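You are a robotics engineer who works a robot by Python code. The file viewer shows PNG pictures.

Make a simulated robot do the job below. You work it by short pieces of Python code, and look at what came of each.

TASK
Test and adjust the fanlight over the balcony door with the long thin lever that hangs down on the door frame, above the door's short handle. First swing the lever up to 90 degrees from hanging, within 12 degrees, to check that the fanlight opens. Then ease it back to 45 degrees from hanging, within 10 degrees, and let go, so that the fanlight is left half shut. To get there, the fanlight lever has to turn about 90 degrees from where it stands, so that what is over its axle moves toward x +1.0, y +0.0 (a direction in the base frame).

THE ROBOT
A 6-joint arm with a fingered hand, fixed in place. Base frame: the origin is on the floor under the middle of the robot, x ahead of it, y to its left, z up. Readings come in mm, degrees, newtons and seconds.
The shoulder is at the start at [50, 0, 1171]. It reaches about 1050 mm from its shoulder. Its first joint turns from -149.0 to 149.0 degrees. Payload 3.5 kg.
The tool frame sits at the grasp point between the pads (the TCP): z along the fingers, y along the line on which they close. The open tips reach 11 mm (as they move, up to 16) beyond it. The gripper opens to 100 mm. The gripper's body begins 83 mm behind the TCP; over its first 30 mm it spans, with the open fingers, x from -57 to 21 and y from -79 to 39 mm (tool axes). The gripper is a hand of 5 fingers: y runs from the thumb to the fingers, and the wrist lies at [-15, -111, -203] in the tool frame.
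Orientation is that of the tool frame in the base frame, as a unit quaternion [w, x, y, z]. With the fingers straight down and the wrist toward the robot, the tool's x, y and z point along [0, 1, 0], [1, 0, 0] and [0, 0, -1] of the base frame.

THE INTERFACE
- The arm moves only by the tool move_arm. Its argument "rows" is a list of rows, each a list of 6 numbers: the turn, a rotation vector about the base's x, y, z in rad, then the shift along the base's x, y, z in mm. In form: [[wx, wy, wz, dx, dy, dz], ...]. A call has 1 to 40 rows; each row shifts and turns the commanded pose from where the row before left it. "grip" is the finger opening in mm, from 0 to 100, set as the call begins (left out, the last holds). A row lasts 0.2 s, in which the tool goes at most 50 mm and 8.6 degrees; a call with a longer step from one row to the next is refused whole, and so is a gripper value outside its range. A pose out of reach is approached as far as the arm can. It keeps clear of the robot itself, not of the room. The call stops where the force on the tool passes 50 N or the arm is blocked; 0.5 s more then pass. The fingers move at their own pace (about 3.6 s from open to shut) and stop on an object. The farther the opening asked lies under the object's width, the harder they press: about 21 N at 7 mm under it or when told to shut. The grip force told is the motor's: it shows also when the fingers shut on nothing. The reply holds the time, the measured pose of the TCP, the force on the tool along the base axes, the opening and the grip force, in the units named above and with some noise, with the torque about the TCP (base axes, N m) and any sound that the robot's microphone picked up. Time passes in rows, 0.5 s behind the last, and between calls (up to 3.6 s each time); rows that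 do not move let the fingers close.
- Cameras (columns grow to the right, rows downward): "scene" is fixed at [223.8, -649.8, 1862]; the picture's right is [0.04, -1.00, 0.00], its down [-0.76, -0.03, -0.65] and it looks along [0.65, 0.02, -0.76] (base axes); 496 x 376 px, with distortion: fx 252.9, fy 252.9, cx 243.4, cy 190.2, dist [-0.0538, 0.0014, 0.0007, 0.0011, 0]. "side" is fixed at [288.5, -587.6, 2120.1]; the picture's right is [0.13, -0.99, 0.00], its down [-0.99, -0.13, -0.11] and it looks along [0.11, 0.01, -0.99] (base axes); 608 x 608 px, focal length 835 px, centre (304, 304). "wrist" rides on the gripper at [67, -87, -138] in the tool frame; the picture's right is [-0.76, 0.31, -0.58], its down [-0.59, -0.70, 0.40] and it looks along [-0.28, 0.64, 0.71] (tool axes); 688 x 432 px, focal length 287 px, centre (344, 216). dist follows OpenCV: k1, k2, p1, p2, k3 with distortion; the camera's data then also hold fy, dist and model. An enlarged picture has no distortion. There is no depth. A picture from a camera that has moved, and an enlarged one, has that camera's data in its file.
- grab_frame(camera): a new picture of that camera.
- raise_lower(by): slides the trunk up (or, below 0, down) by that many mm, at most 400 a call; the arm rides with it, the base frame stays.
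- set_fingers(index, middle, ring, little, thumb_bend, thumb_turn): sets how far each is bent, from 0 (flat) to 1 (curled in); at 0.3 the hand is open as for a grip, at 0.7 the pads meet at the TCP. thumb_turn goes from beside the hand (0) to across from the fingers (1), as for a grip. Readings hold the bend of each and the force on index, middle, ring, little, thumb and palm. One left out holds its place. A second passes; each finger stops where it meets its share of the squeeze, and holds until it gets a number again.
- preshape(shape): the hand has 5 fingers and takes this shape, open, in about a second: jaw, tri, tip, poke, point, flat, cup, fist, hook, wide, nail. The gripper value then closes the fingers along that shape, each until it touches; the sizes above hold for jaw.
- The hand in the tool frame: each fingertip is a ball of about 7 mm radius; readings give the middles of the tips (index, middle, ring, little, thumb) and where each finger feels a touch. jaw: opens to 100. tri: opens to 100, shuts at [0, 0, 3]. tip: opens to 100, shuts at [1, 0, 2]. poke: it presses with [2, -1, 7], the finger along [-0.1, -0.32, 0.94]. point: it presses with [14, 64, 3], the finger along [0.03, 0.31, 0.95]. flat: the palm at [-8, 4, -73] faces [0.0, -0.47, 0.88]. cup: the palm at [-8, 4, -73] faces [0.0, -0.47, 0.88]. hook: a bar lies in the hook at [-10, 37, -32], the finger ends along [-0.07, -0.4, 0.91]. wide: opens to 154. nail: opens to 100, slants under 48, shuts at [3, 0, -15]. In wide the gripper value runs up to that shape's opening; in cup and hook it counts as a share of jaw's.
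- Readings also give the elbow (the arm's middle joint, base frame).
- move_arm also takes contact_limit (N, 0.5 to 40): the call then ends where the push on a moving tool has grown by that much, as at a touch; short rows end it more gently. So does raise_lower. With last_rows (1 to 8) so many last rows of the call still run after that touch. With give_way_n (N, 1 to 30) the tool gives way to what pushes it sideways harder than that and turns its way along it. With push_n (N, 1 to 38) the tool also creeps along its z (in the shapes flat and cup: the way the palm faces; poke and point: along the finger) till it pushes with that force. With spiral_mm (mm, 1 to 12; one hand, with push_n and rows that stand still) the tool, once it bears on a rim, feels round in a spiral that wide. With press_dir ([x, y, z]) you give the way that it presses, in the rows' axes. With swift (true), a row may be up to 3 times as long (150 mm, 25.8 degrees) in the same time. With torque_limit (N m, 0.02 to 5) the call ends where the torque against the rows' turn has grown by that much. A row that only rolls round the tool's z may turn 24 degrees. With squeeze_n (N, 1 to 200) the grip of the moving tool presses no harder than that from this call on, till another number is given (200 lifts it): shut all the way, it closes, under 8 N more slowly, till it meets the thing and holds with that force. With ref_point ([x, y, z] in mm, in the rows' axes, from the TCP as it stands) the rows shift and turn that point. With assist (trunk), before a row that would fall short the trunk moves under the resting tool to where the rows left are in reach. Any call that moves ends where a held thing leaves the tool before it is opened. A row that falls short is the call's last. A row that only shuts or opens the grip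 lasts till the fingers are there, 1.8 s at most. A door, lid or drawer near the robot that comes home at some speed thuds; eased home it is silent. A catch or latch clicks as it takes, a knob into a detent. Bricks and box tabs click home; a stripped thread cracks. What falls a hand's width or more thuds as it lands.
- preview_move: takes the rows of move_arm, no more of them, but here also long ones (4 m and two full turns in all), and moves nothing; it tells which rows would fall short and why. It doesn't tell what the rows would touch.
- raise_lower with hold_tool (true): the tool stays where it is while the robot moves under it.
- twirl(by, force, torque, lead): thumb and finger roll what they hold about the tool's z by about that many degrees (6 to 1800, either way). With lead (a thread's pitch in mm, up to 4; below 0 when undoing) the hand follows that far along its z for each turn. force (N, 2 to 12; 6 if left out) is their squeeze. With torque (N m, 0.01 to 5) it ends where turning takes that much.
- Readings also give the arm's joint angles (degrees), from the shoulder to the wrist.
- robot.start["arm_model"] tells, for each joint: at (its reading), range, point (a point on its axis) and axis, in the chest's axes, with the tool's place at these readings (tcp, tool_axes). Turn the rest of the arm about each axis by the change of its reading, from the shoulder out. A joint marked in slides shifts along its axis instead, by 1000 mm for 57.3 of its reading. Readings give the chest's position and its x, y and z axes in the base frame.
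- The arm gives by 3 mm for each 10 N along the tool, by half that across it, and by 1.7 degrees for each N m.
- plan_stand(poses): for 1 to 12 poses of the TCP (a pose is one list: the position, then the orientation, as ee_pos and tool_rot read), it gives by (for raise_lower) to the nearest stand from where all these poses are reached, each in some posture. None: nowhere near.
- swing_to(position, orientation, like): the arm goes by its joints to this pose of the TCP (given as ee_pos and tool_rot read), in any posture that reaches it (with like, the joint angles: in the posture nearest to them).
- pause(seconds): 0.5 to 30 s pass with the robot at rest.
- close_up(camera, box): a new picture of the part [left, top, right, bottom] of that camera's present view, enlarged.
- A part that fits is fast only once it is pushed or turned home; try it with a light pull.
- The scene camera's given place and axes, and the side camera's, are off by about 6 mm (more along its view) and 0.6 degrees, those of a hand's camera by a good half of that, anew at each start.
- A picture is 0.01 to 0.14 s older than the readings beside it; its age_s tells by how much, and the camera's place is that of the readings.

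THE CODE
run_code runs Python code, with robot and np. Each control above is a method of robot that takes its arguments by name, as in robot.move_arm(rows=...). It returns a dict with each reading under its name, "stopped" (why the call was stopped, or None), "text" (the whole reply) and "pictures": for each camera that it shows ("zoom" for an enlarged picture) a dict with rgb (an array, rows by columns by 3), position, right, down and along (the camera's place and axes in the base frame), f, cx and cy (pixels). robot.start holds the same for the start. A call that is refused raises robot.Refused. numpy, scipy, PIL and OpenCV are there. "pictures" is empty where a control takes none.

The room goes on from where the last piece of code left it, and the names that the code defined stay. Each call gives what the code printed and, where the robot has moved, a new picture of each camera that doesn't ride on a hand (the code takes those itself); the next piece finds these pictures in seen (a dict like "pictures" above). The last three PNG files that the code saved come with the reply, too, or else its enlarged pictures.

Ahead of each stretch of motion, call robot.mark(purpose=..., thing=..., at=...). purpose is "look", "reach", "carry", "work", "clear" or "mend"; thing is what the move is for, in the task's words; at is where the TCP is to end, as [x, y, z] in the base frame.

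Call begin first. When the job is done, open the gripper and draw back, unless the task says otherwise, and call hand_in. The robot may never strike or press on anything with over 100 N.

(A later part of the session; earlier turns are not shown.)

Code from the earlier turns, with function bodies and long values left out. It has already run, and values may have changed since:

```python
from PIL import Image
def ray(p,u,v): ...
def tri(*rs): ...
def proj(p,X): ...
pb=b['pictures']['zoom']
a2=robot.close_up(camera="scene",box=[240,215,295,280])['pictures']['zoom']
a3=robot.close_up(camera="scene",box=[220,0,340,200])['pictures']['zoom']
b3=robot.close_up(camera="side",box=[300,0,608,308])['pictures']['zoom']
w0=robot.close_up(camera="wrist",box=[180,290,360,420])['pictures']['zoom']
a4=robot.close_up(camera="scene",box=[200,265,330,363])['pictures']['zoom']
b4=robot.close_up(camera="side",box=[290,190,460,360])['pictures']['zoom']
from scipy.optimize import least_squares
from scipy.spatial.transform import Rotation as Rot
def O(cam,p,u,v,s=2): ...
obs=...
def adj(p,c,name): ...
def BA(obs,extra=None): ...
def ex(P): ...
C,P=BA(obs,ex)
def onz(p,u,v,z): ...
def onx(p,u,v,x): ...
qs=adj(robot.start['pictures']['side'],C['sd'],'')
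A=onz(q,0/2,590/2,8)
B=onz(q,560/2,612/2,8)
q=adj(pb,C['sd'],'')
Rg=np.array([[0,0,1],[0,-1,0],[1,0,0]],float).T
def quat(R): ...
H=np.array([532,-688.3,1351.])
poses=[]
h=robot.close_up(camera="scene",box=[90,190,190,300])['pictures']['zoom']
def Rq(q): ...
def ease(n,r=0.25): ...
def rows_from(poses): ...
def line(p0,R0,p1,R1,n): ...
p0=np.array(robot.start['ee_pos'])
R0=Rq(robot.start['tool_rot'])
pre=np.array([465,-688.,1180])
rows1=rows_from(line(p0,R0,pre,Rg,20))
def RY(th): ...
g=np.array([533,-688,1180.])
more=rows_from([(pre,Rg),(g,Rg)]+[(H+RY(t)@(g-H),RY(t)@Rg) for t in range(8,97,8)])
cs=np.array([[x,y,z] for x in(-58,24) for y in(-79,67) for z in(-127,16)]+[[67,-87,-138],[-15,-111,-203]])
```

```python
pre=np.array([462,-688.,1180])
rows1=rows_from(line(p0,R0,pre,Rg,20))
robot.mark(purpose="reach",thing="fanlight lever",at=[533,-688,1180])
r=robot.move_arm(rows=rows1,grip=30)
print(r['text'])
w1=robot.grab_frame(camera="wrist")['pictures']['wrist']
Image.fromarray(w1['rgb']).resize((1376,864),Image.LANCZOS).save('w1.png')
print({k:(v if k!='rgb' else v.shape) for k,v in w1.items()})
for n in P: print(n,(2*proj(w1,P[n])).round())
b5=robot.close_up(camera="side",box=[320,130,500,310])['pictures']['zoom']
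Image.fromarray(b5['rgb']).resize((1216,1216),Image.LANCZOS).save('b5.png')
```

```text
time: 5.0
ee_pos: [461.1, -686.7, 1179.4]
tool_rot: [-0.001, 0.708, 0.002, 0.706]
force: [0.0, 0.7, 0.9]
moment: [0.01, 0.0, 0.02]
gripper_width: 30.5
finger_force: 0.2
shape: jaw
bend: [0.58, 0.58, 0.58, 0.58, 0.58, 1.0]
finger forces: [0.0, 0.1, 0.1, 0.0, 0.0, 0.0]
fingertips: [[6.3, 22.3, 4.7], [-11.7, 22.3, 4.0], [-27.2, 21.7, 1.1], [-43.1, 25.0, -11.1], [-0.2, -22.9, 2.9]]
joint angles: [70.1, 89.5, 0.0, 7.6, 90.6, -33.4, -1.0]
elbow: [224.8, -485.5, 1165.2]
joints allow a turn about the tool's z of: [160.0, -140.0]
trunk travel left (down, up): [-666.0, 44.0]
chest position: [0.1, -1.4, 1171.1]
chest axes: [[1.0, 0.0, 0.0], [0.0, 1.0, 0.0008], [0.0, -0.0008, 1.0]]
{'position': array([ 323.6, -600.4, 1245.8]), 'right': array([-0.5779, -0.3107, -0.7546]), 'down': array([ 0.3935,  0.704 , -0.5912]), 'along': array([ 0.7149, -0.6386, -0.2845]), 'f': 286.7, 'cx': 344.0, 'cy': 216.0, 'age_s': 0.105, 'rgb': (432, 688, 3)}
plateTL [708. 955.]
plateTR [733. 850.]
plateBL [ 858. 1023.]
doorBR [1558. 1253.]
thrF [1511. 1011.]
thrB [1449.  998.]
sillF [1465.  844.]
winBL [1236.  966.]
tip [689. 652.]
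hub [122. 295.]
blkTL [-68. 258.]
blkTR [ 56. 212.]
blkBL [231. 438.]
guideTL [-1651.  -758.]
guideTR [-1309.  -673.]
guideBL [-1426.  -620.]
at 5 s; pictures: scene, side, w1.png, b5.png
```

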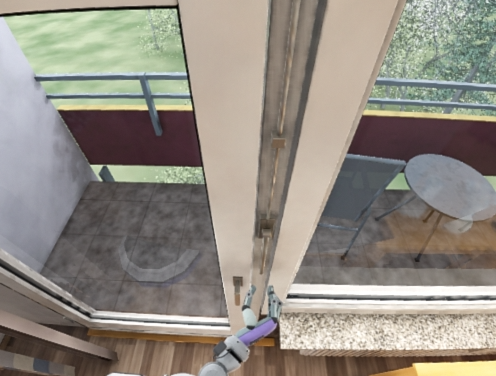

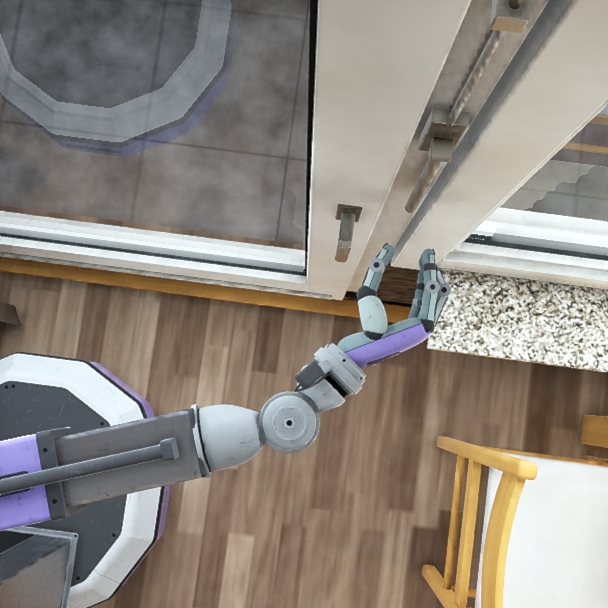

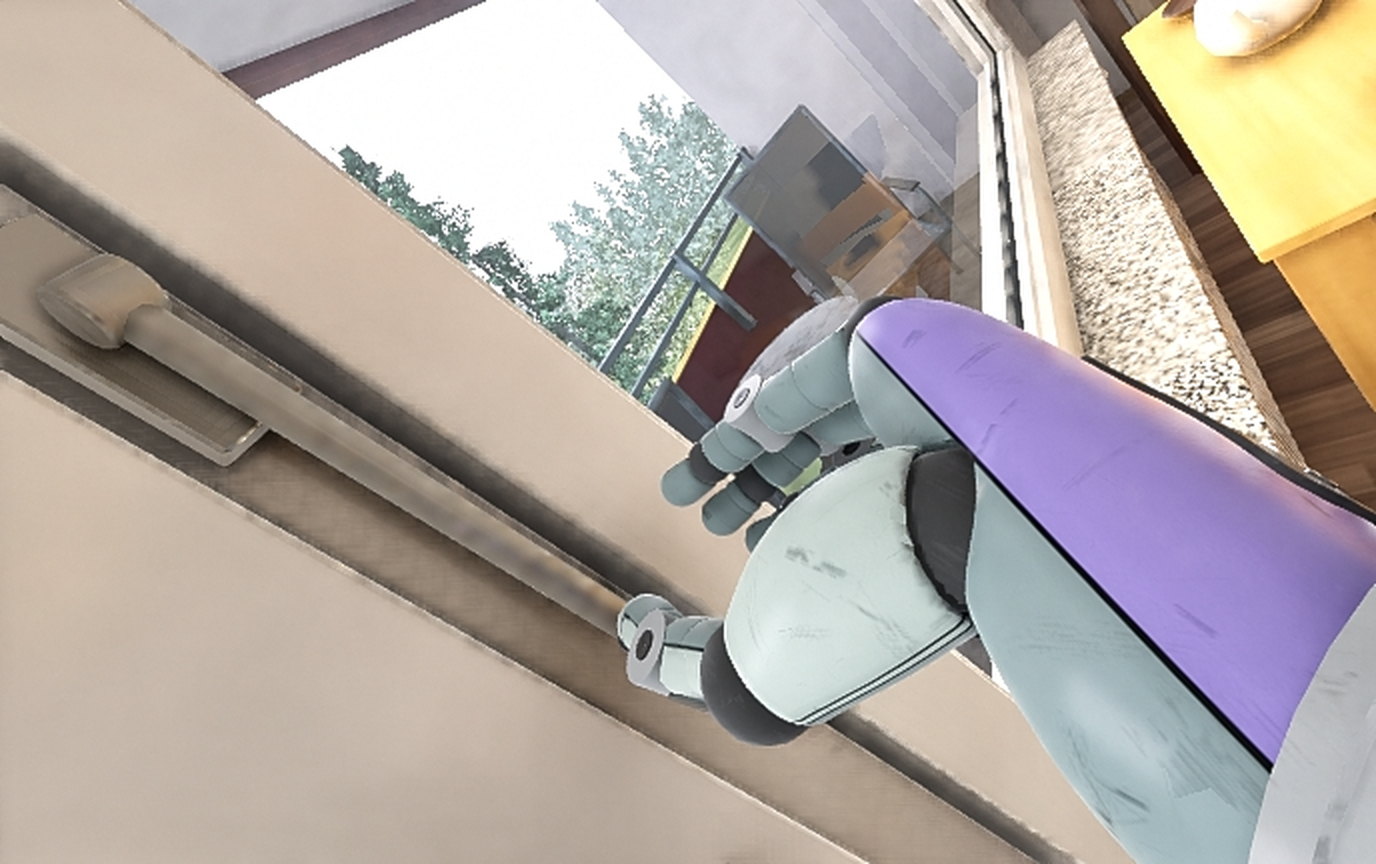

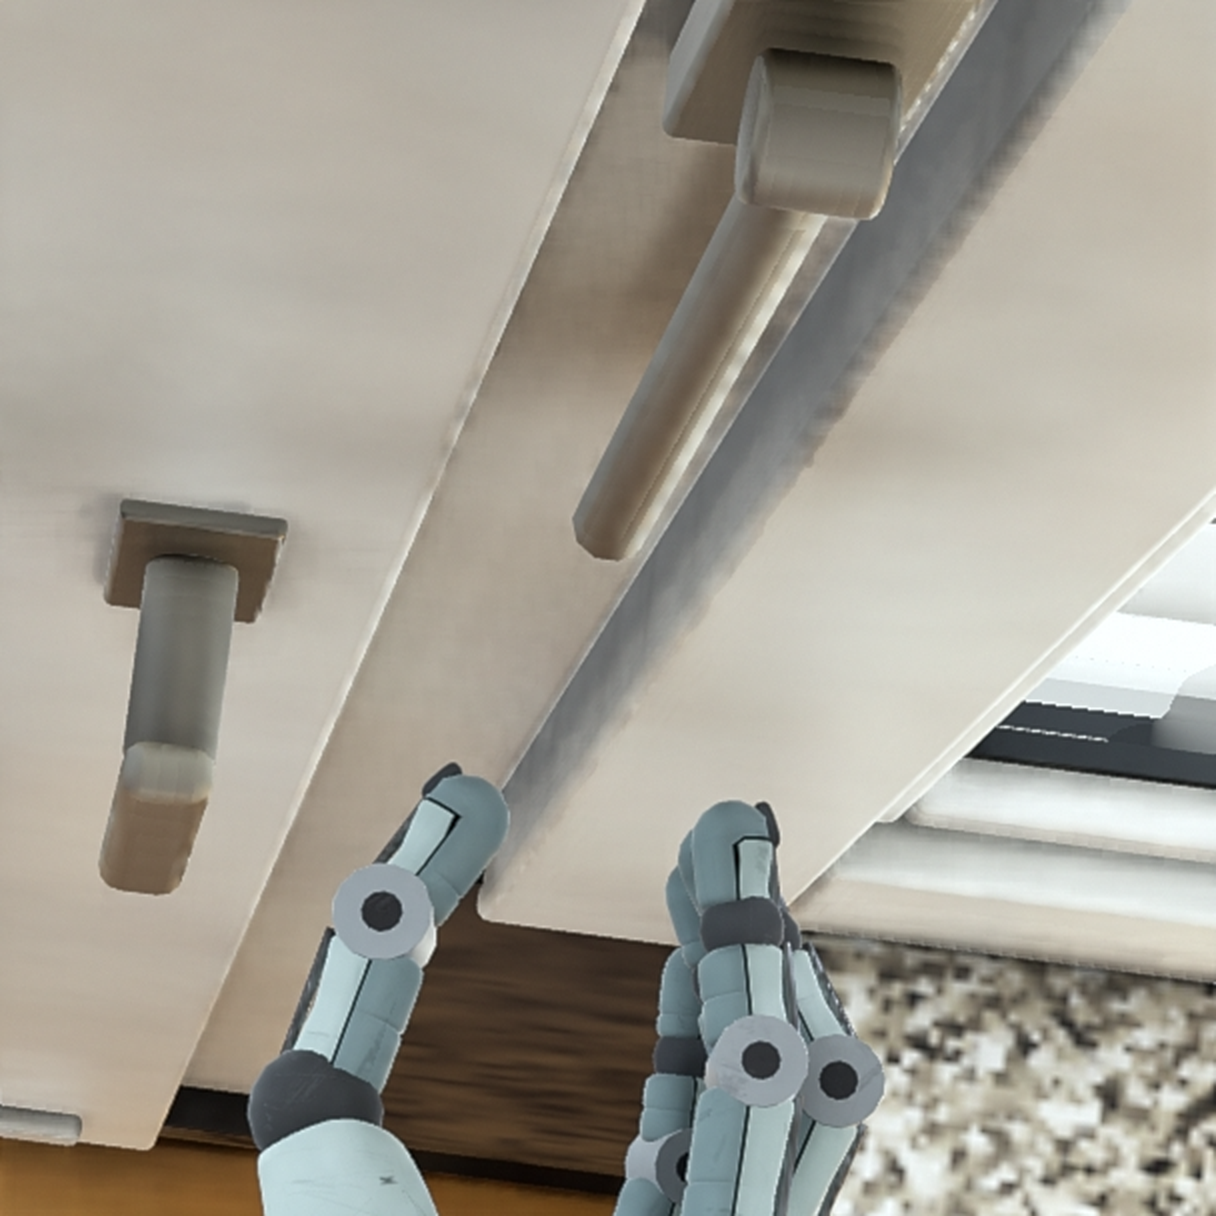

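```python
r1=r
def zoom(cam,box,name,s=2):
    p=robot.close_up(camera=cam,box=box)['pictures']['zoom']
    Image.fromarray(p['rgb']).resize((p['rgb'].shape[1]*s,p['rgb'].shape[0]*s),Image.LANCZOS).save(name+'.png'); return p
w2=zoom('wrist',[0,100,220,238],'w2')
w3=zoom('wrist',[200,215,400,341],'w3')
a5=zoom('scene',[222,258,302,318],'a5')
tips=np.array(r1['ee_pos'])+np.array(r1['fingertips'])@Rq(r1['tool_rot']).T
for t in tips[[0,1,4]]: print(t.round(1),2*proj(adj(b5,C['sd'],''),t),2*proj(adj(a5,C['sc'],''),t),2*proj(adj(w3,C['w'],''),t))
```

```text
[ 465.9 -709.  1185.7] [733.26618787 827.59662542] [595.07404928 358.06013377] [951.29842293 157.67690315]
[ 465.2 -709.  1167.7] [717.29905658 849.98906311] [588.67709249 390.18600064] [1095.08650777  259.79520794]
[ 463.9 -663.8 1179.2] [460.20050152 811.20305906] [386.73461908 369.88039042] [846.13098699 615.42522914]
at 5 s; pictures: w2.png, w3.png, a5.png
```

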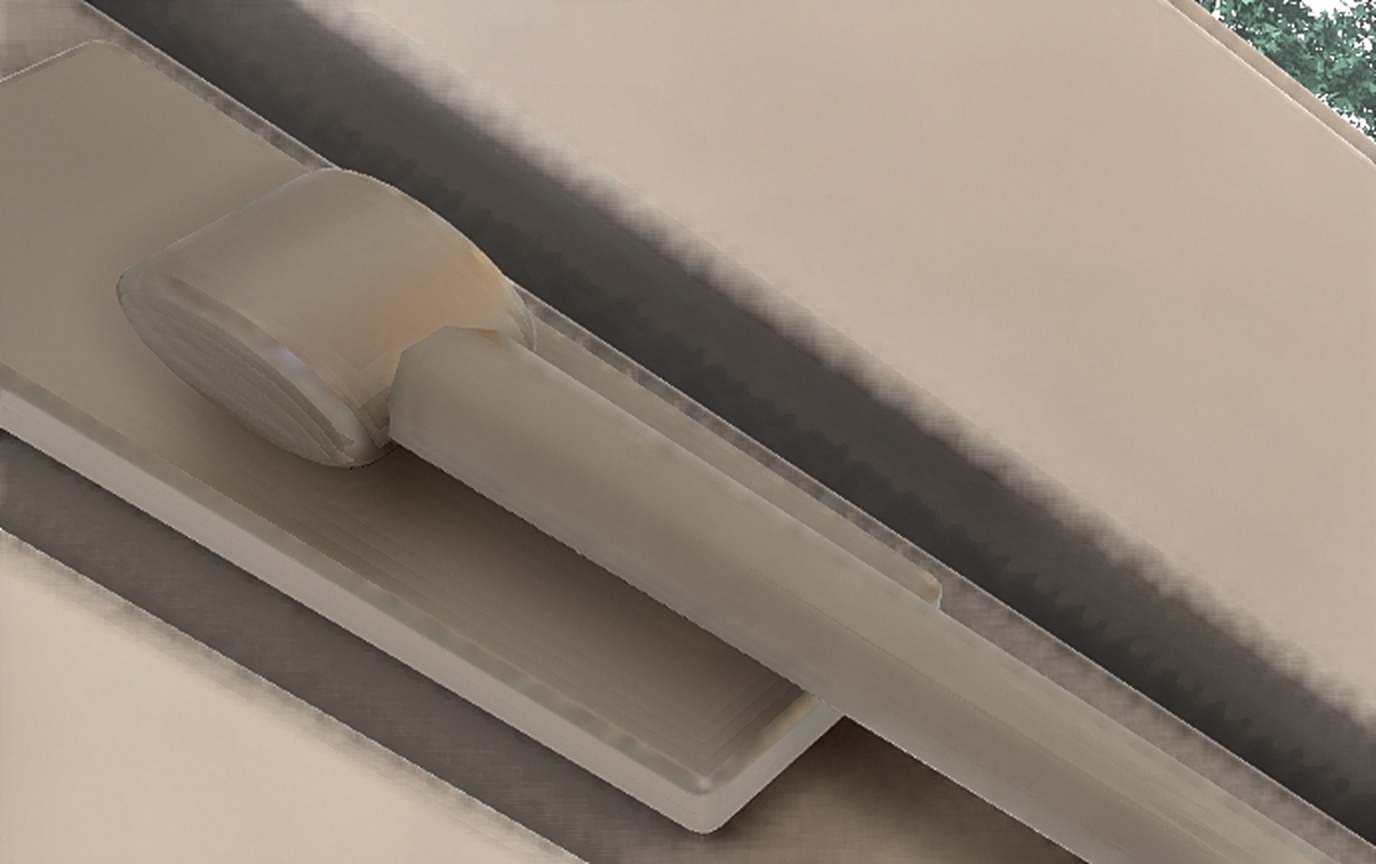

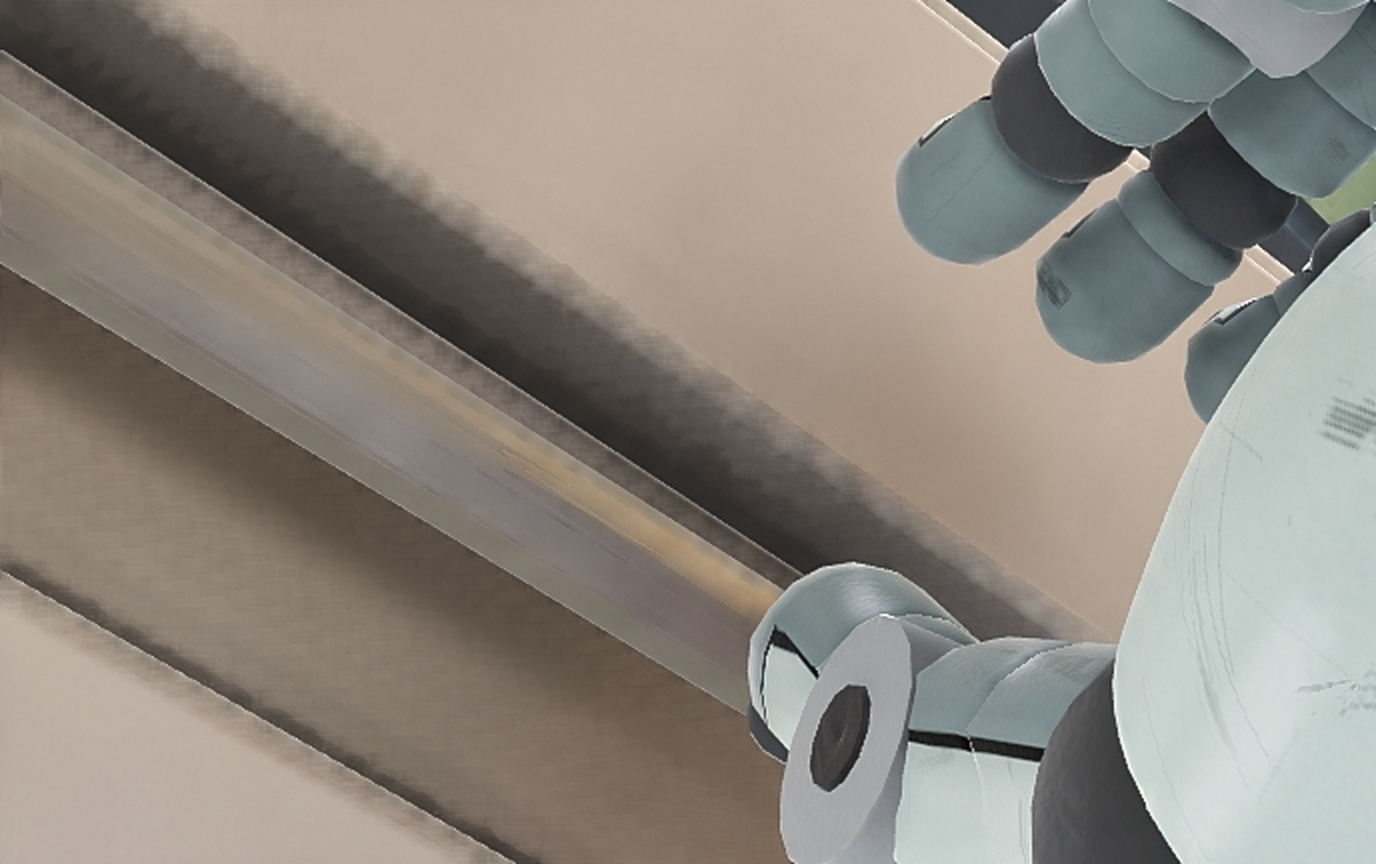

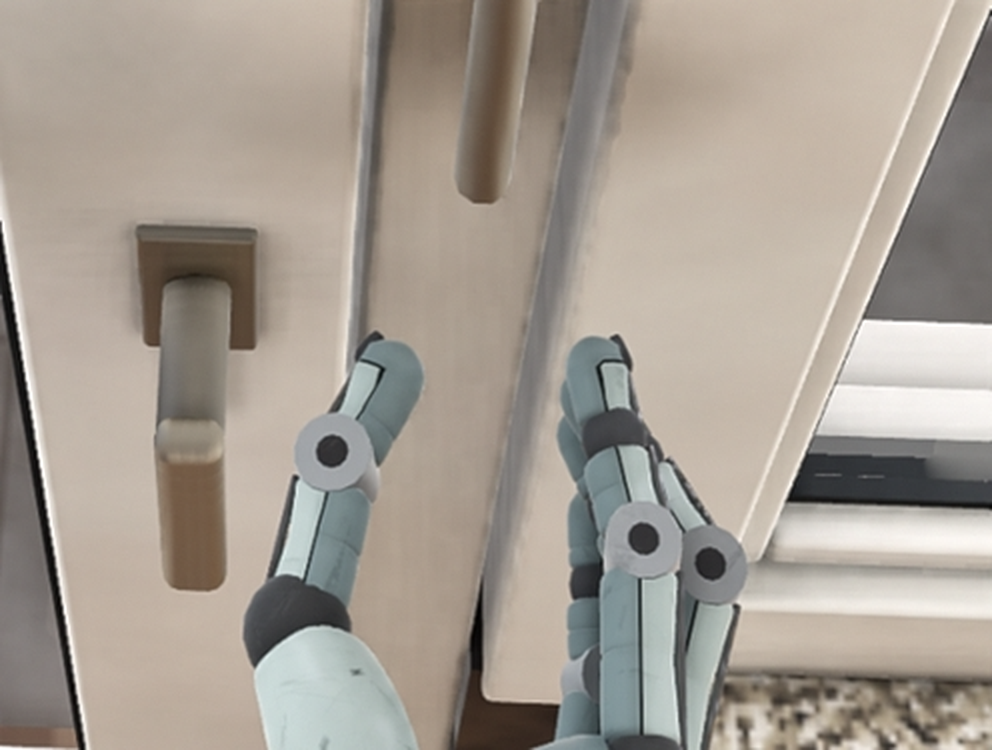

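```python
obs['hub'].append(O('w',w2,325,317))
obs['blkTR'].append(O('w',w2,98,36))
obs['blkBL'].append(O('w',w2,706,793))
obs['blkBR']=[O('w',w2,946,584),O('sc',a2,537,269)]
obs['idx']=[O('sd',b5,730,838),O('sc',a5,597,366),O('w',w3,968,192)]
obs['thb']=[O('sd',b5,466,818),O('sc',a5,390,373),O('w',w3,850,662)]
def ex2(P): return ex(P)+list((P['idx']-tips[0])/0.8)+list((P['thb']-tips[4])/0.8)
C,P=BA(obs,ex2)
qw=adj(w3,C['w'],'');qw2=adj(w2,C['w'],'')
def ony(p,u,v,y):
    o,d=ray(p,u,v); return o+d*(y-o[1])/d[1]
yl=P['hub'][1]
for q,u,v in ((qw2,600,(395+565)/2),(qw2,1000,(648+810)/2),(qw,2,(98+266)/2),(qw,700,(550+685)/2)):
    print('lever axis',ony(q,u/2,v/2,yl).round(1))
# vertical edges: intersect in plan
def plan(*rs):
    A=np.zeros((2,2));b=np.zeros(2)
    for o,d in rs:
        d=d[:2]/np.linalg.norm(d[:2]);M=np.eye(2)-np.outer(d,d);A+=M;b+=M@o[:2]
    return np.linalg.solve(A,b).round(1)
qa=adj(a5,C['sc'],'');qb=adj(b5,C['sd'],'')
print('door edge',plan(ray(qw,260/2,718/2),ray(qa,362/2,150/2)),plan(ray(qw,260/2,718/2),ray(qb,520/2,290/2)))
print('win front edge',plan(ray(qw,600/2,305/2),ray(qa,610/2,100/2)))
print('win inner corner',plan(ray(qw,450/2,345/2),ray(qa,571/2,100/2)))
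print('blk back',ony(qw2,706/2,836/2,P['blkBL'][1]))
for n,u,v in (('thumb joint',382,910),('thumb joint out',333,905),('thumb nail',455,763),('thumb nail out',424,790),('idx nail',765,802),('idx out',780,835),('idx joint out',783,925)):
    X=onz(qb,u/2,v/2,1184); print(n,(Rq(r1['tool_rot']).T@(X-r1['ee_pos'])).round(1))
```

```text
cost 11.840241797088376
sc [-4.6 -3.6  0.2] [-0.13 -0.06 -0.12]
sd [ 1.6  0.8 -1.6] [0.19 0.   0.02]
w [-1.1 -2.3  4.9] [-0.29  0.15 -0.04]
plateTL [ 531.7 -600.5 1078.4] [1.4 0.9 3.2]
plateTR [ 532.7 -631.7 1076.5] [1.5 0.9 3.4]
plateBL [ 531.8 -600.4 1001.5] [1.4 0.9 3.7]
doorBR [ 540.8 -654.2   24.7] [ 4.2  2.7 22.8]
thrF [ 503.2 -834.8    6.5] [3.  2.8 9.5]
thrB [ 548.8 -835.6    3.1] [ 4.1  3.9 21.6]
sillF [ 402.3 -797.7  622.4] [1.8 2.  8.3]
winBL [ 548.2 -717.   589.7] [2.6 1.9 9.5]
tip [ 530.7 -687.1 1122.7] [2.2 0.9 6.6]
hub [ 535.2 -687.3 1351.5] [0.9 0.8 1.4]
blkTL [ 547.8 -671.8 1389.1] [1.1 0.8 2.1]
blkTR [ 547.8 -704.3 1390.5] [1.  0.8 1.5]
blkBL [ 548.1 -671.3 1301.3] [0.9 0.8 1.1]
guideTL [ 537.3 -677.4 1623.1] [1.7 1.  2.7]
guideTR [ 538.3 -698.1 1621.9] [1.7 1.1 2.7]
guideBL [ 538.  -677.9 1604. ] [1.7 1.  2.7]
blkBR [ 548.3 -704.2 1301. ] [1.1 0.8 1.1]
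idx [ 465.8 -708.4 1185.1] [0.6 0.6 0.6]
thb [ 464.4 -663.5 1179.4] [0.6 0.5 0.6]
lever axis [ 533.5 -687.3 1325.4]
lever axis [ 533.  -687.3 1283.3]
lever axis [ 532.9 -687.3 1253.8]
lever axis [ 532.2 -687.3 1166. ]
door edge [ 539.3 -657.3] [ 545.1 -658.8]
win front edge [ 538.9 -716.1]
win inner corner [ 559.9 -711. ]
blk back [ 561.0831959  -671.33381109 1301.29863568]
thumb joint [  4.6 -35.5 -14.8]
thumb joint out [  4.6 -43.7 -15. ]
thumb nail [  4.7 -26.2  11.6]
thumb nail out [  4.7 -30.9   6.4]
idx nail [ 4.6 26.3 11.7]
idx out [ 4.6 29.5  6.4]
idx joint out [ 4.5 31.6 -8.8]
at 5 s; pictures: none, as the robot has not moved
```

```python
robot.mark(purpose="reach",thing="fanlight lever",at=[534,-687.3,1179.4])
d=np.array([72.5,-0.7,0])
rows=[[0,0,0]+[float(v) for v in d*s] for s in np.diff(ease(15,0.12))]
r2=robot.move_arm(rows=rows,grip=21,contact_limit=5)
print(r2['text'])
w4=zoom('wrist',[220,170,440,308],'w4')
b6=zoom('side',[360,140,480,260],'b6')
a6=zoom('scene',[225,235,305,295],'a6')
```

```text
time: 8.6
ee_pos: [534.2, -689.0, 1180.5]
tool_rot: [-0.001, 0.708, 0.002, 0.706]
force: [-0.8, 0.0, 0.2]
moment: [-0.01, 0.03, 0.03]
gripper_width: 20.1
finger_force: 0.0
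shape: jaw
bend: [0.6, 0.62, 0.61, 0.62, 0.62, 1.0]
finger forces: [0.0, 0.0, 0.1, 0.0, 0.1, 0.1]
fingertips: [[5.9, 18.2, 3.6], [-10.9, 17.7, 2.4], [-26.8, 18.8, 0.5], [-43.3, 20.7, -12.0], [0.2, -19.4, 2.8]]
joint angles: [64.1, 89.5, 0.0, 9.3, 90.7, -27.4, -1.1]
elbow: [284.0, -487.2, 1165.0]
joints allow a turn about the tool's z of: [0.0, -120.0]
trunk travel left (down, up): [-666.0, 44.0]
chest position: [0.3, -1.4, 1171.1]
chest axes: [[1.0, 0.0, -0.0002], [0.0, 1.0, 0.0008], [0.0002, -0.0008, 1.0]]
at 9 s; pictures: scene, side, w4.png, b6.png, a6.png
```

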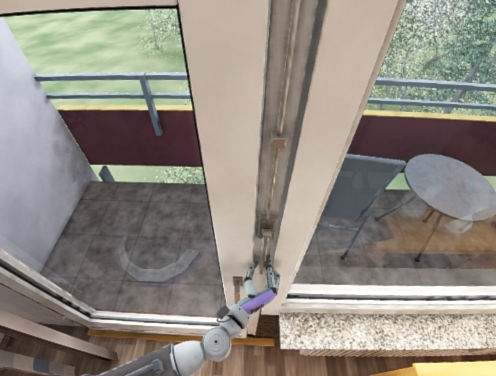

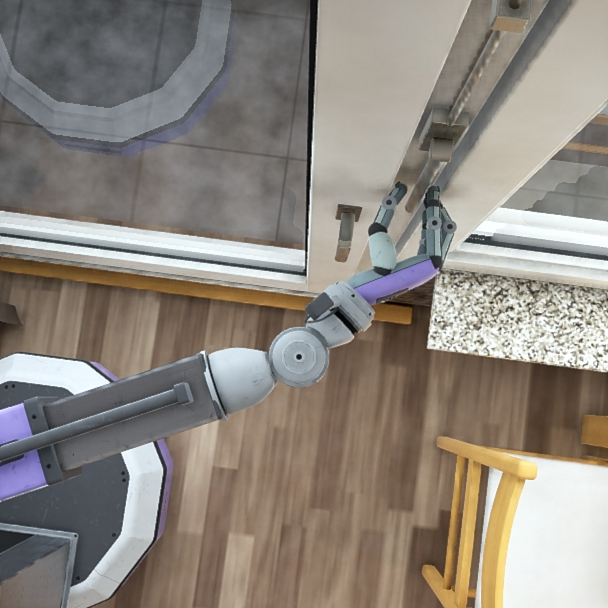

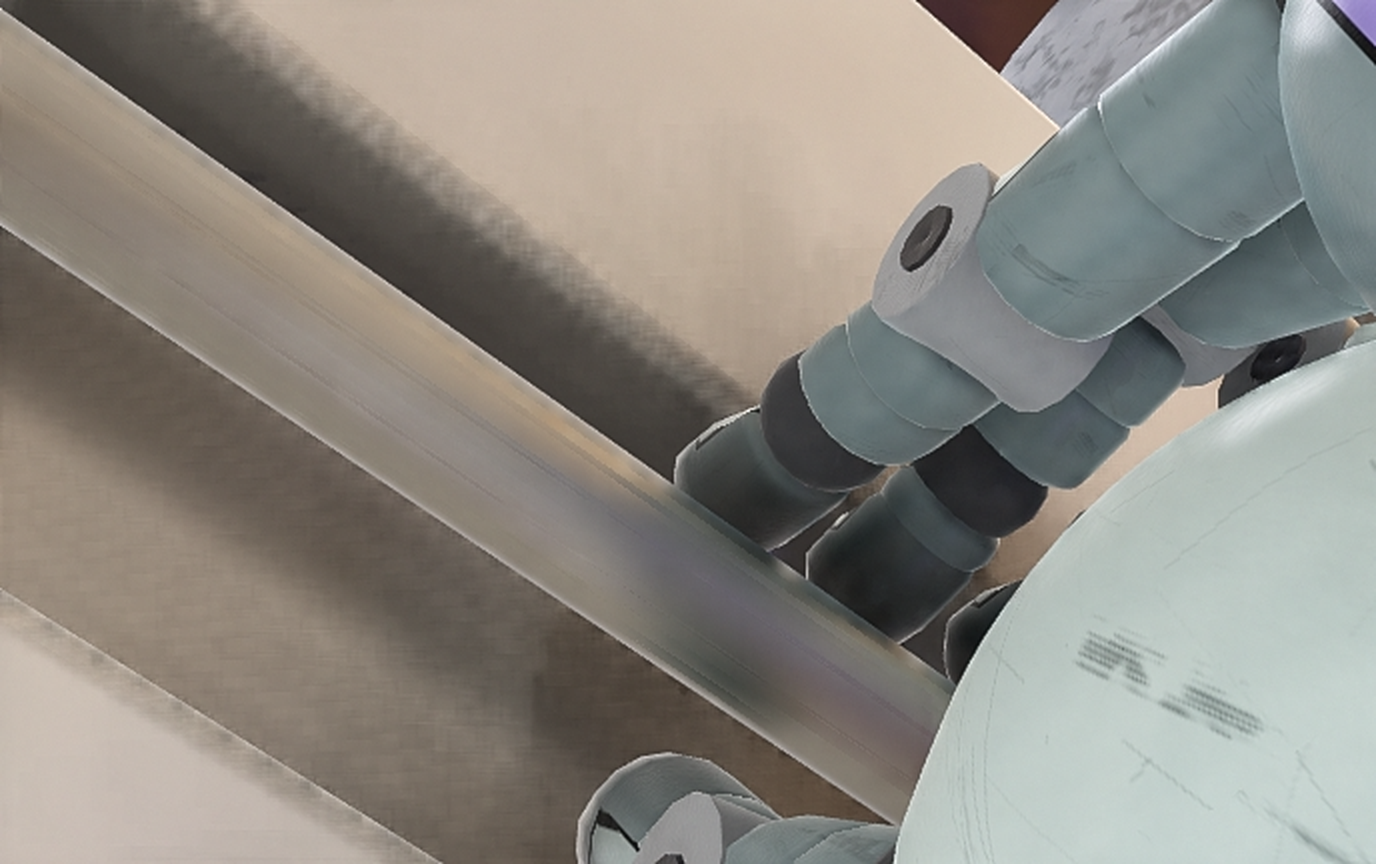

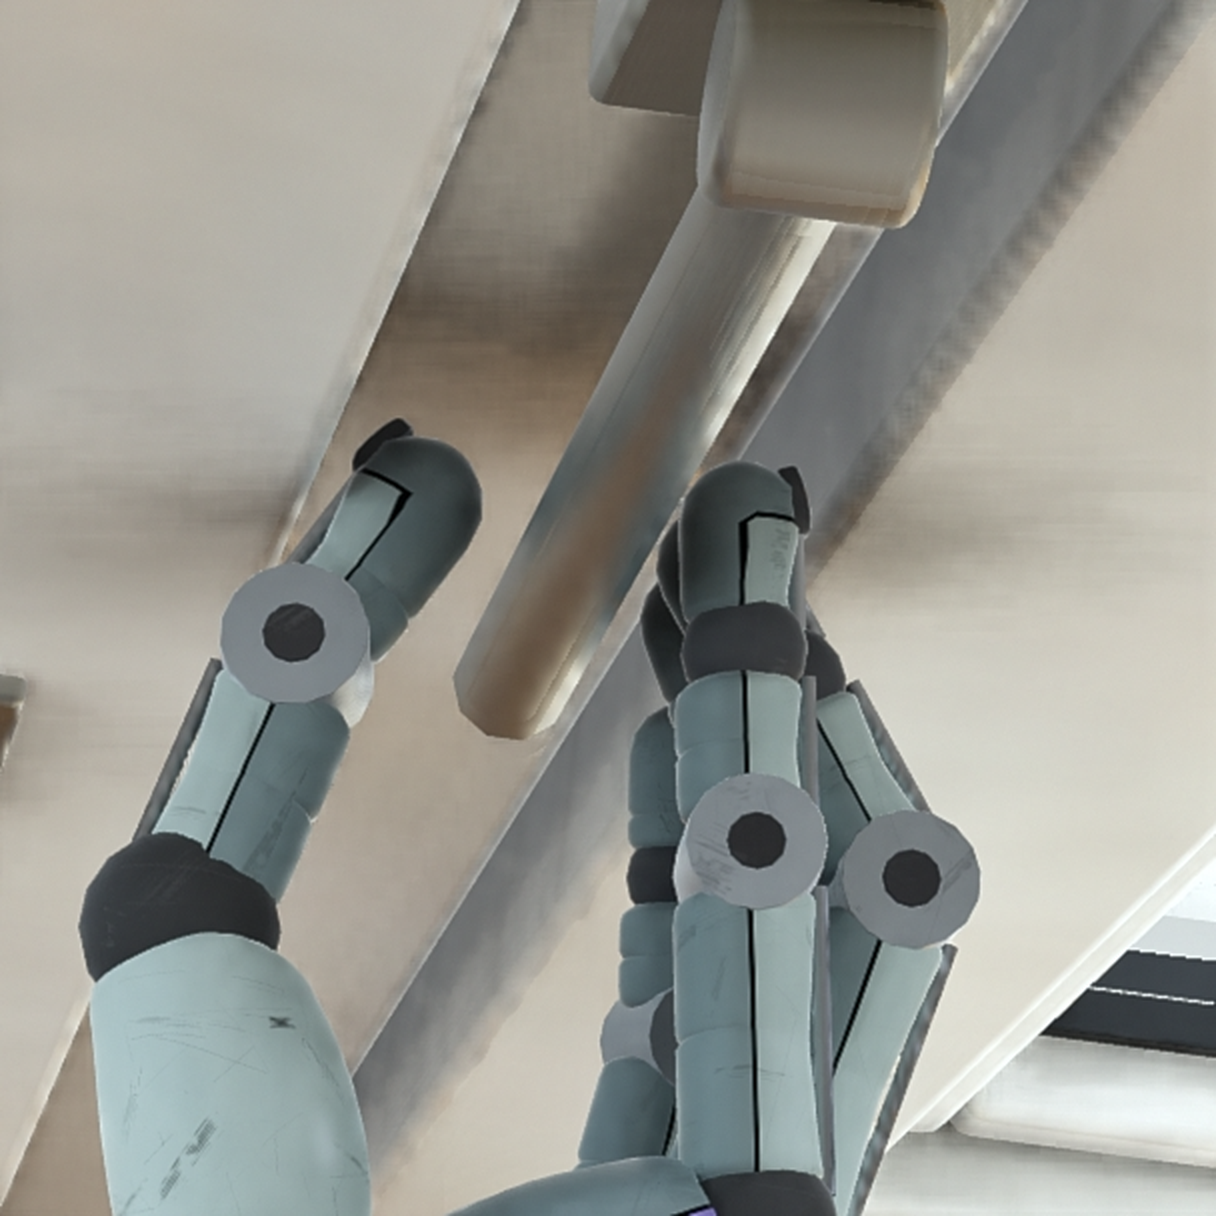

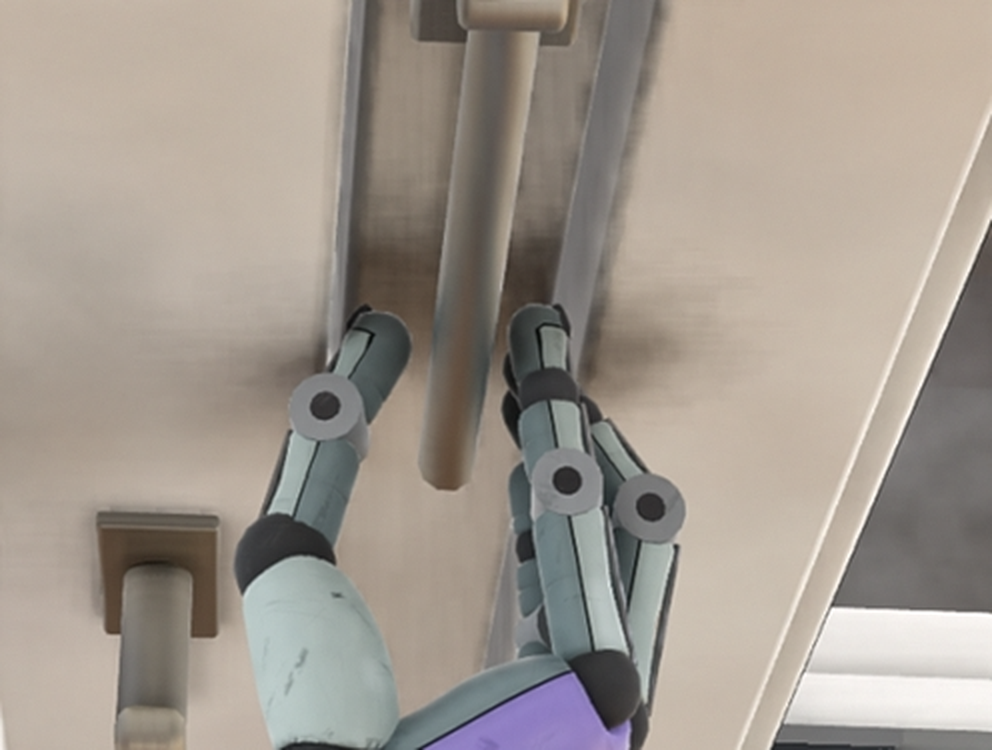

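```python
q=adj(w4,C['w'],'')
for u,v in ((2,(10+227)/2),(600,(432+628)/2),(880,(635+815)/2)): print(ony(q,u/2,v/2,-688.8).round(1))
robot.mark(purpose="reach",thing="fanlight lever",at=[534,-689,1180])
r3=robot.move_arm(rows=[[0,0,0,0,0,0]]*3,grip=0)
print(r3['text'])
w5=zoom('wrist',[220,170,440,308],'w4')
b7=zoom('side',[360,140,480,260],'b6')
```

```text
[ 534.9 -688.8 1260.7]
[ 533.8 -688.8 1199.8]
[ 533.5 -688.8 1165.9]
time: 10.3
ee_pos: [536.5, -687.2, 1179.1]
tool_rot: [0.0, 0.709, 0.005, 0.705]
force: [3.8, 0.9, -0.5]
mean force: [1.8, -0.35, 0.16]
moment: [-0.14, 0.04, -0.01]
gripper_width: 7.6
finger_force: 21.7
shape: jaw
bend: [0.69, 0.69, 0.68, 0.7, 0.69, 1.0]
finger forces: [6.9, 4.2, 3.0, 2.2, 16.2, 0.0]
fingertips: [[6.2, 10.5, 3.0], [-10.6, 7.4, 3.0], [-27.0, 10.0, 0.2], [-42.0, 10.9, -12.4], [0.6, -8.4, 2.5]]
touch: [[6.9, 7.4, -4.1], [-10.3, 6.8, -1.8], [-27.2, 6.4, -3.0], [-42.0, 7.3, -10.0], [1.1, -5.4, -2.8]]
joint angles: [64.0, 89.5, 0.0, 9.3, 91.1, -27.3, -1.8]
elbow: [286.9, -488.5, 1169.5]
joints allow a turn about the tool's z of: [0.0, -120.0]
trunk travel left (down, up): [-666.0, 44.0]
chest position: [1.3, -1.8, 1171.1]
chest axes: [[1.0, 0.0001, -0.0007], [-0.0001, 1.0, 0.0008], [0.0007, -0.0008, 1.0]]
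at 10 s; pictures: scene, side, w4.png, b6.png
```

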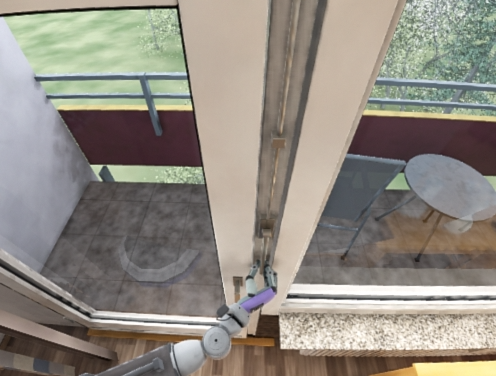

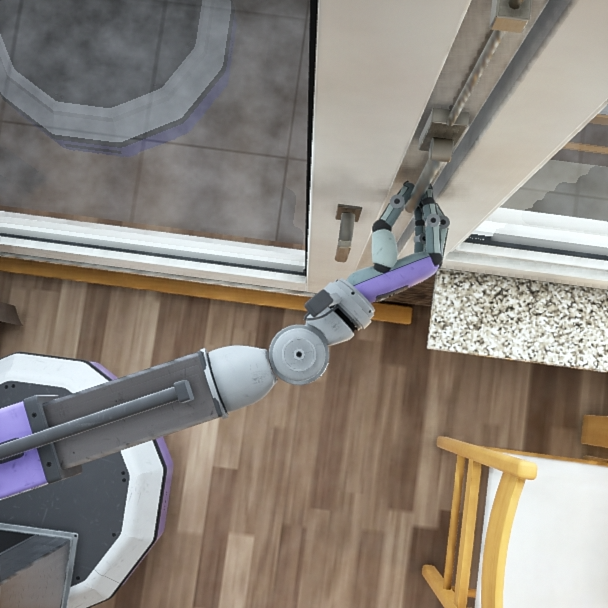

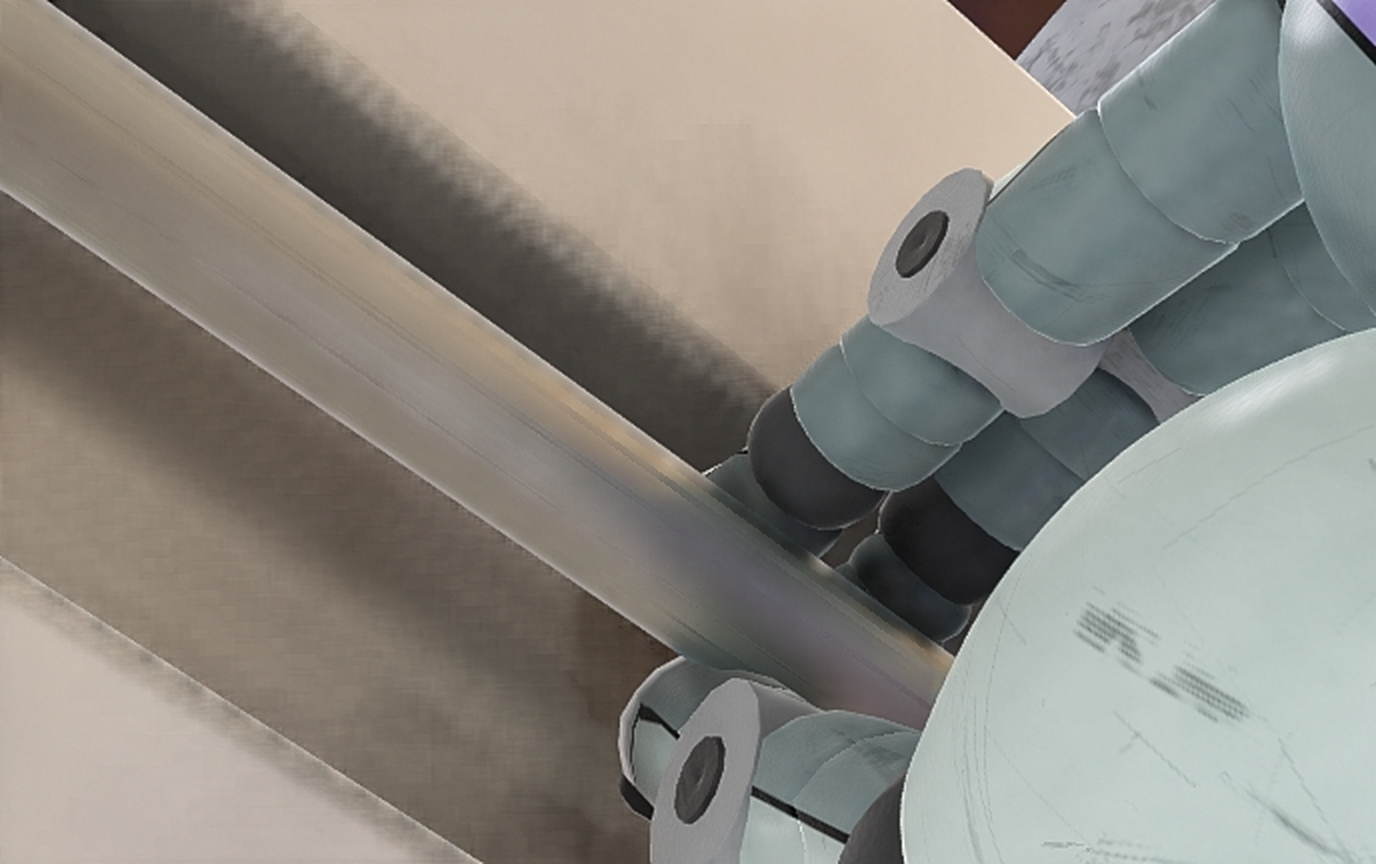

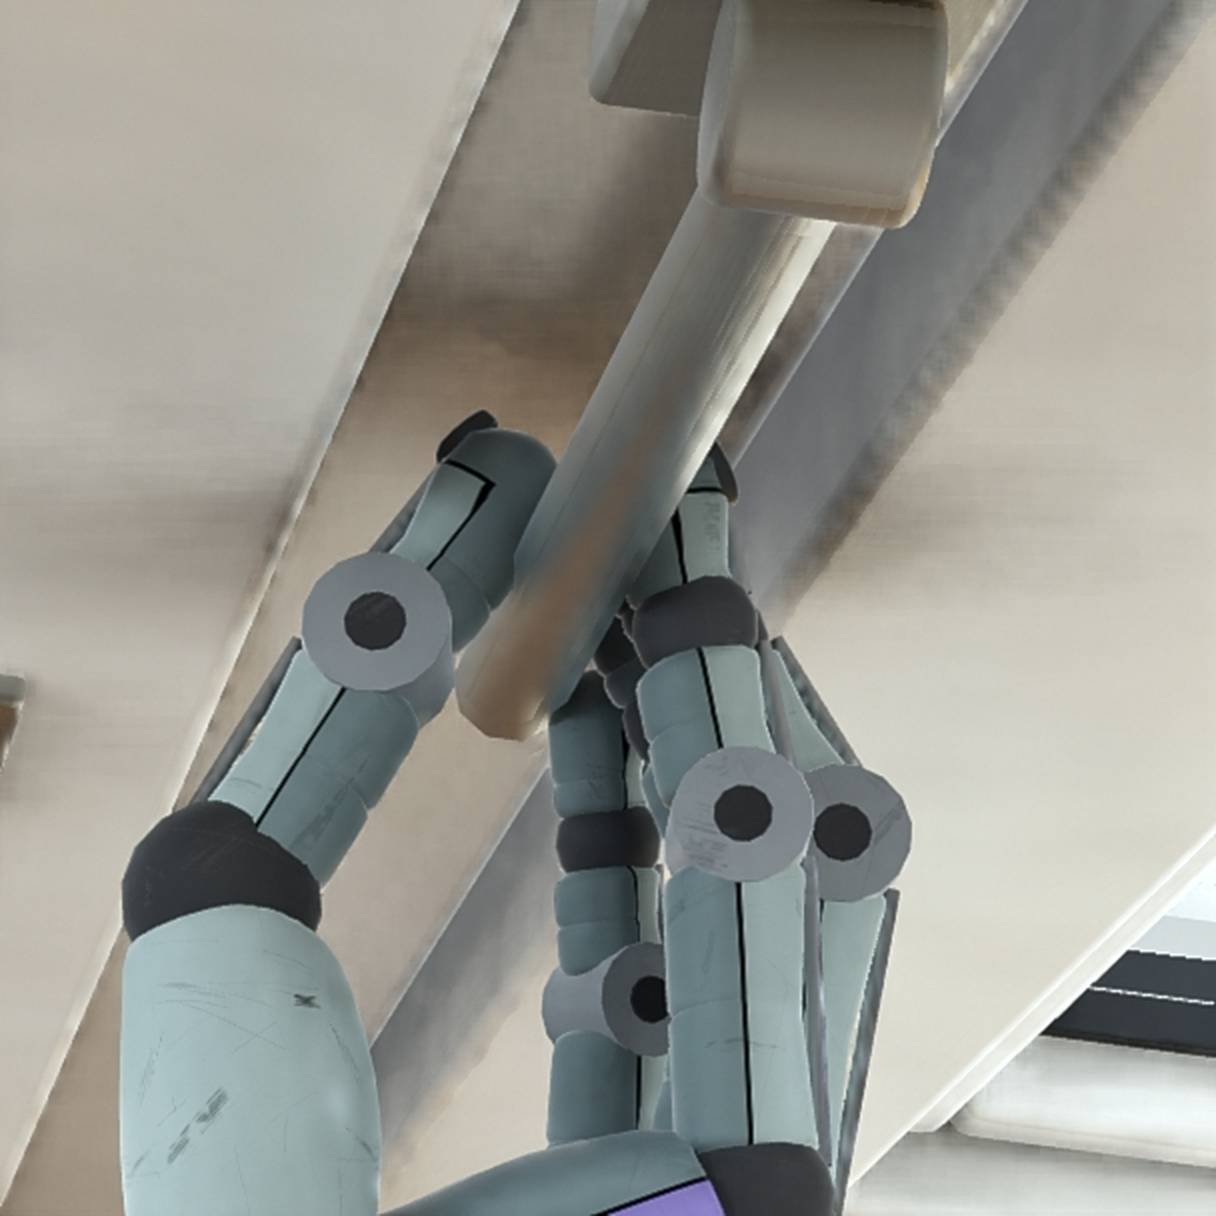

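```python
H=np.array([535.5,-688.3,1351.3]); g=np.array([534.5,-688.3,1180.])
def arc(t0,t1,n,r=0.2): return [(H+RY(t0+(t1-t0)*s)@(g-H),RY(t0+(t1-t0)*s)@Rg) for s in ease(n,r)]
robot.mark(purpose="work",thing="fanlight lever",at=[float(v) for v in H+RY(90)@(g-H)])
r4=robot.move_arm(rows=rows_from(arc(0,25,10)))
print(r4['text'])
def ft(r):
    R=Rq(r['tool_rot']); print('force tool',(R.T@r['force']).round(1),'moment tool',(R.T@r['moment']).round(2))
    d=np.array(r['ee_pos'])-H; print('tcp angle',np.degrees(np.arctan2(-d[0],-d[2])).round(1),'radius',np.hypot(d[0],d[2]).round(1))
ft(r4)
w5=zoom('wrist',[220,170,440,308],'w4')
b7=zoom('side',[330,120,510,300],'b6')
```

```text
time: 12.7
ee_pos: [463.0, -688.4, 1195.0]
tool_rot: [-0.002, 0.843, 0.003, 0.538]
force: [2.7, 1.0, -3.6]
moment: [-0.11, 0.0, 0.06]
gripper_width: 7.5
finger_force: 21.5
shape: jaw
bend: [0.69, 0.7, 0.68, 0.7, 0.69, 1.0]
finger forces: [7.1, 4.1, 2.7, 2.4, 16.9, 0.0]
fingertips: [[6.2, 10.5, 3.0], [-10.6, 7.4, 3.0], [-27.0, 10.0, 0.2], [-42.0, 10.9, -12.4], [-0.3, -7.8, 2.3]]
touch: [[7.2, 6.9, -3.9], [-10.4, 5.2, -2.1], [-26.8, 6.0, -3.9], [-41.7, 7.4, -9.9], [0.6, -5.9, -3.5]]
joint angles: [68.9, 98.9, 0.0, 8.4, 45.3, -40.8, 26.0]
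elbow: [237.9, -483.5, 1253.1]
joints allow a turn about the tool's z of: [120.0, -140.0]
trunk travel left (down, up): [-666.0, 44.0]
chest position: [1.0, -1.8, 1171.1]
chest axes: [[1.0, 0.0, -0.0005], [0.0, 1.0, 0.0009], [0.0005, -0.0009, 1.0]]
force tool [-2.1 -1.   4. ] moment tool [ 0.01 -0.   -0.13]
tcp angle 24.9 radius 172.3
at 13 s; pictures: scene, side, w4.png, b6.png
```

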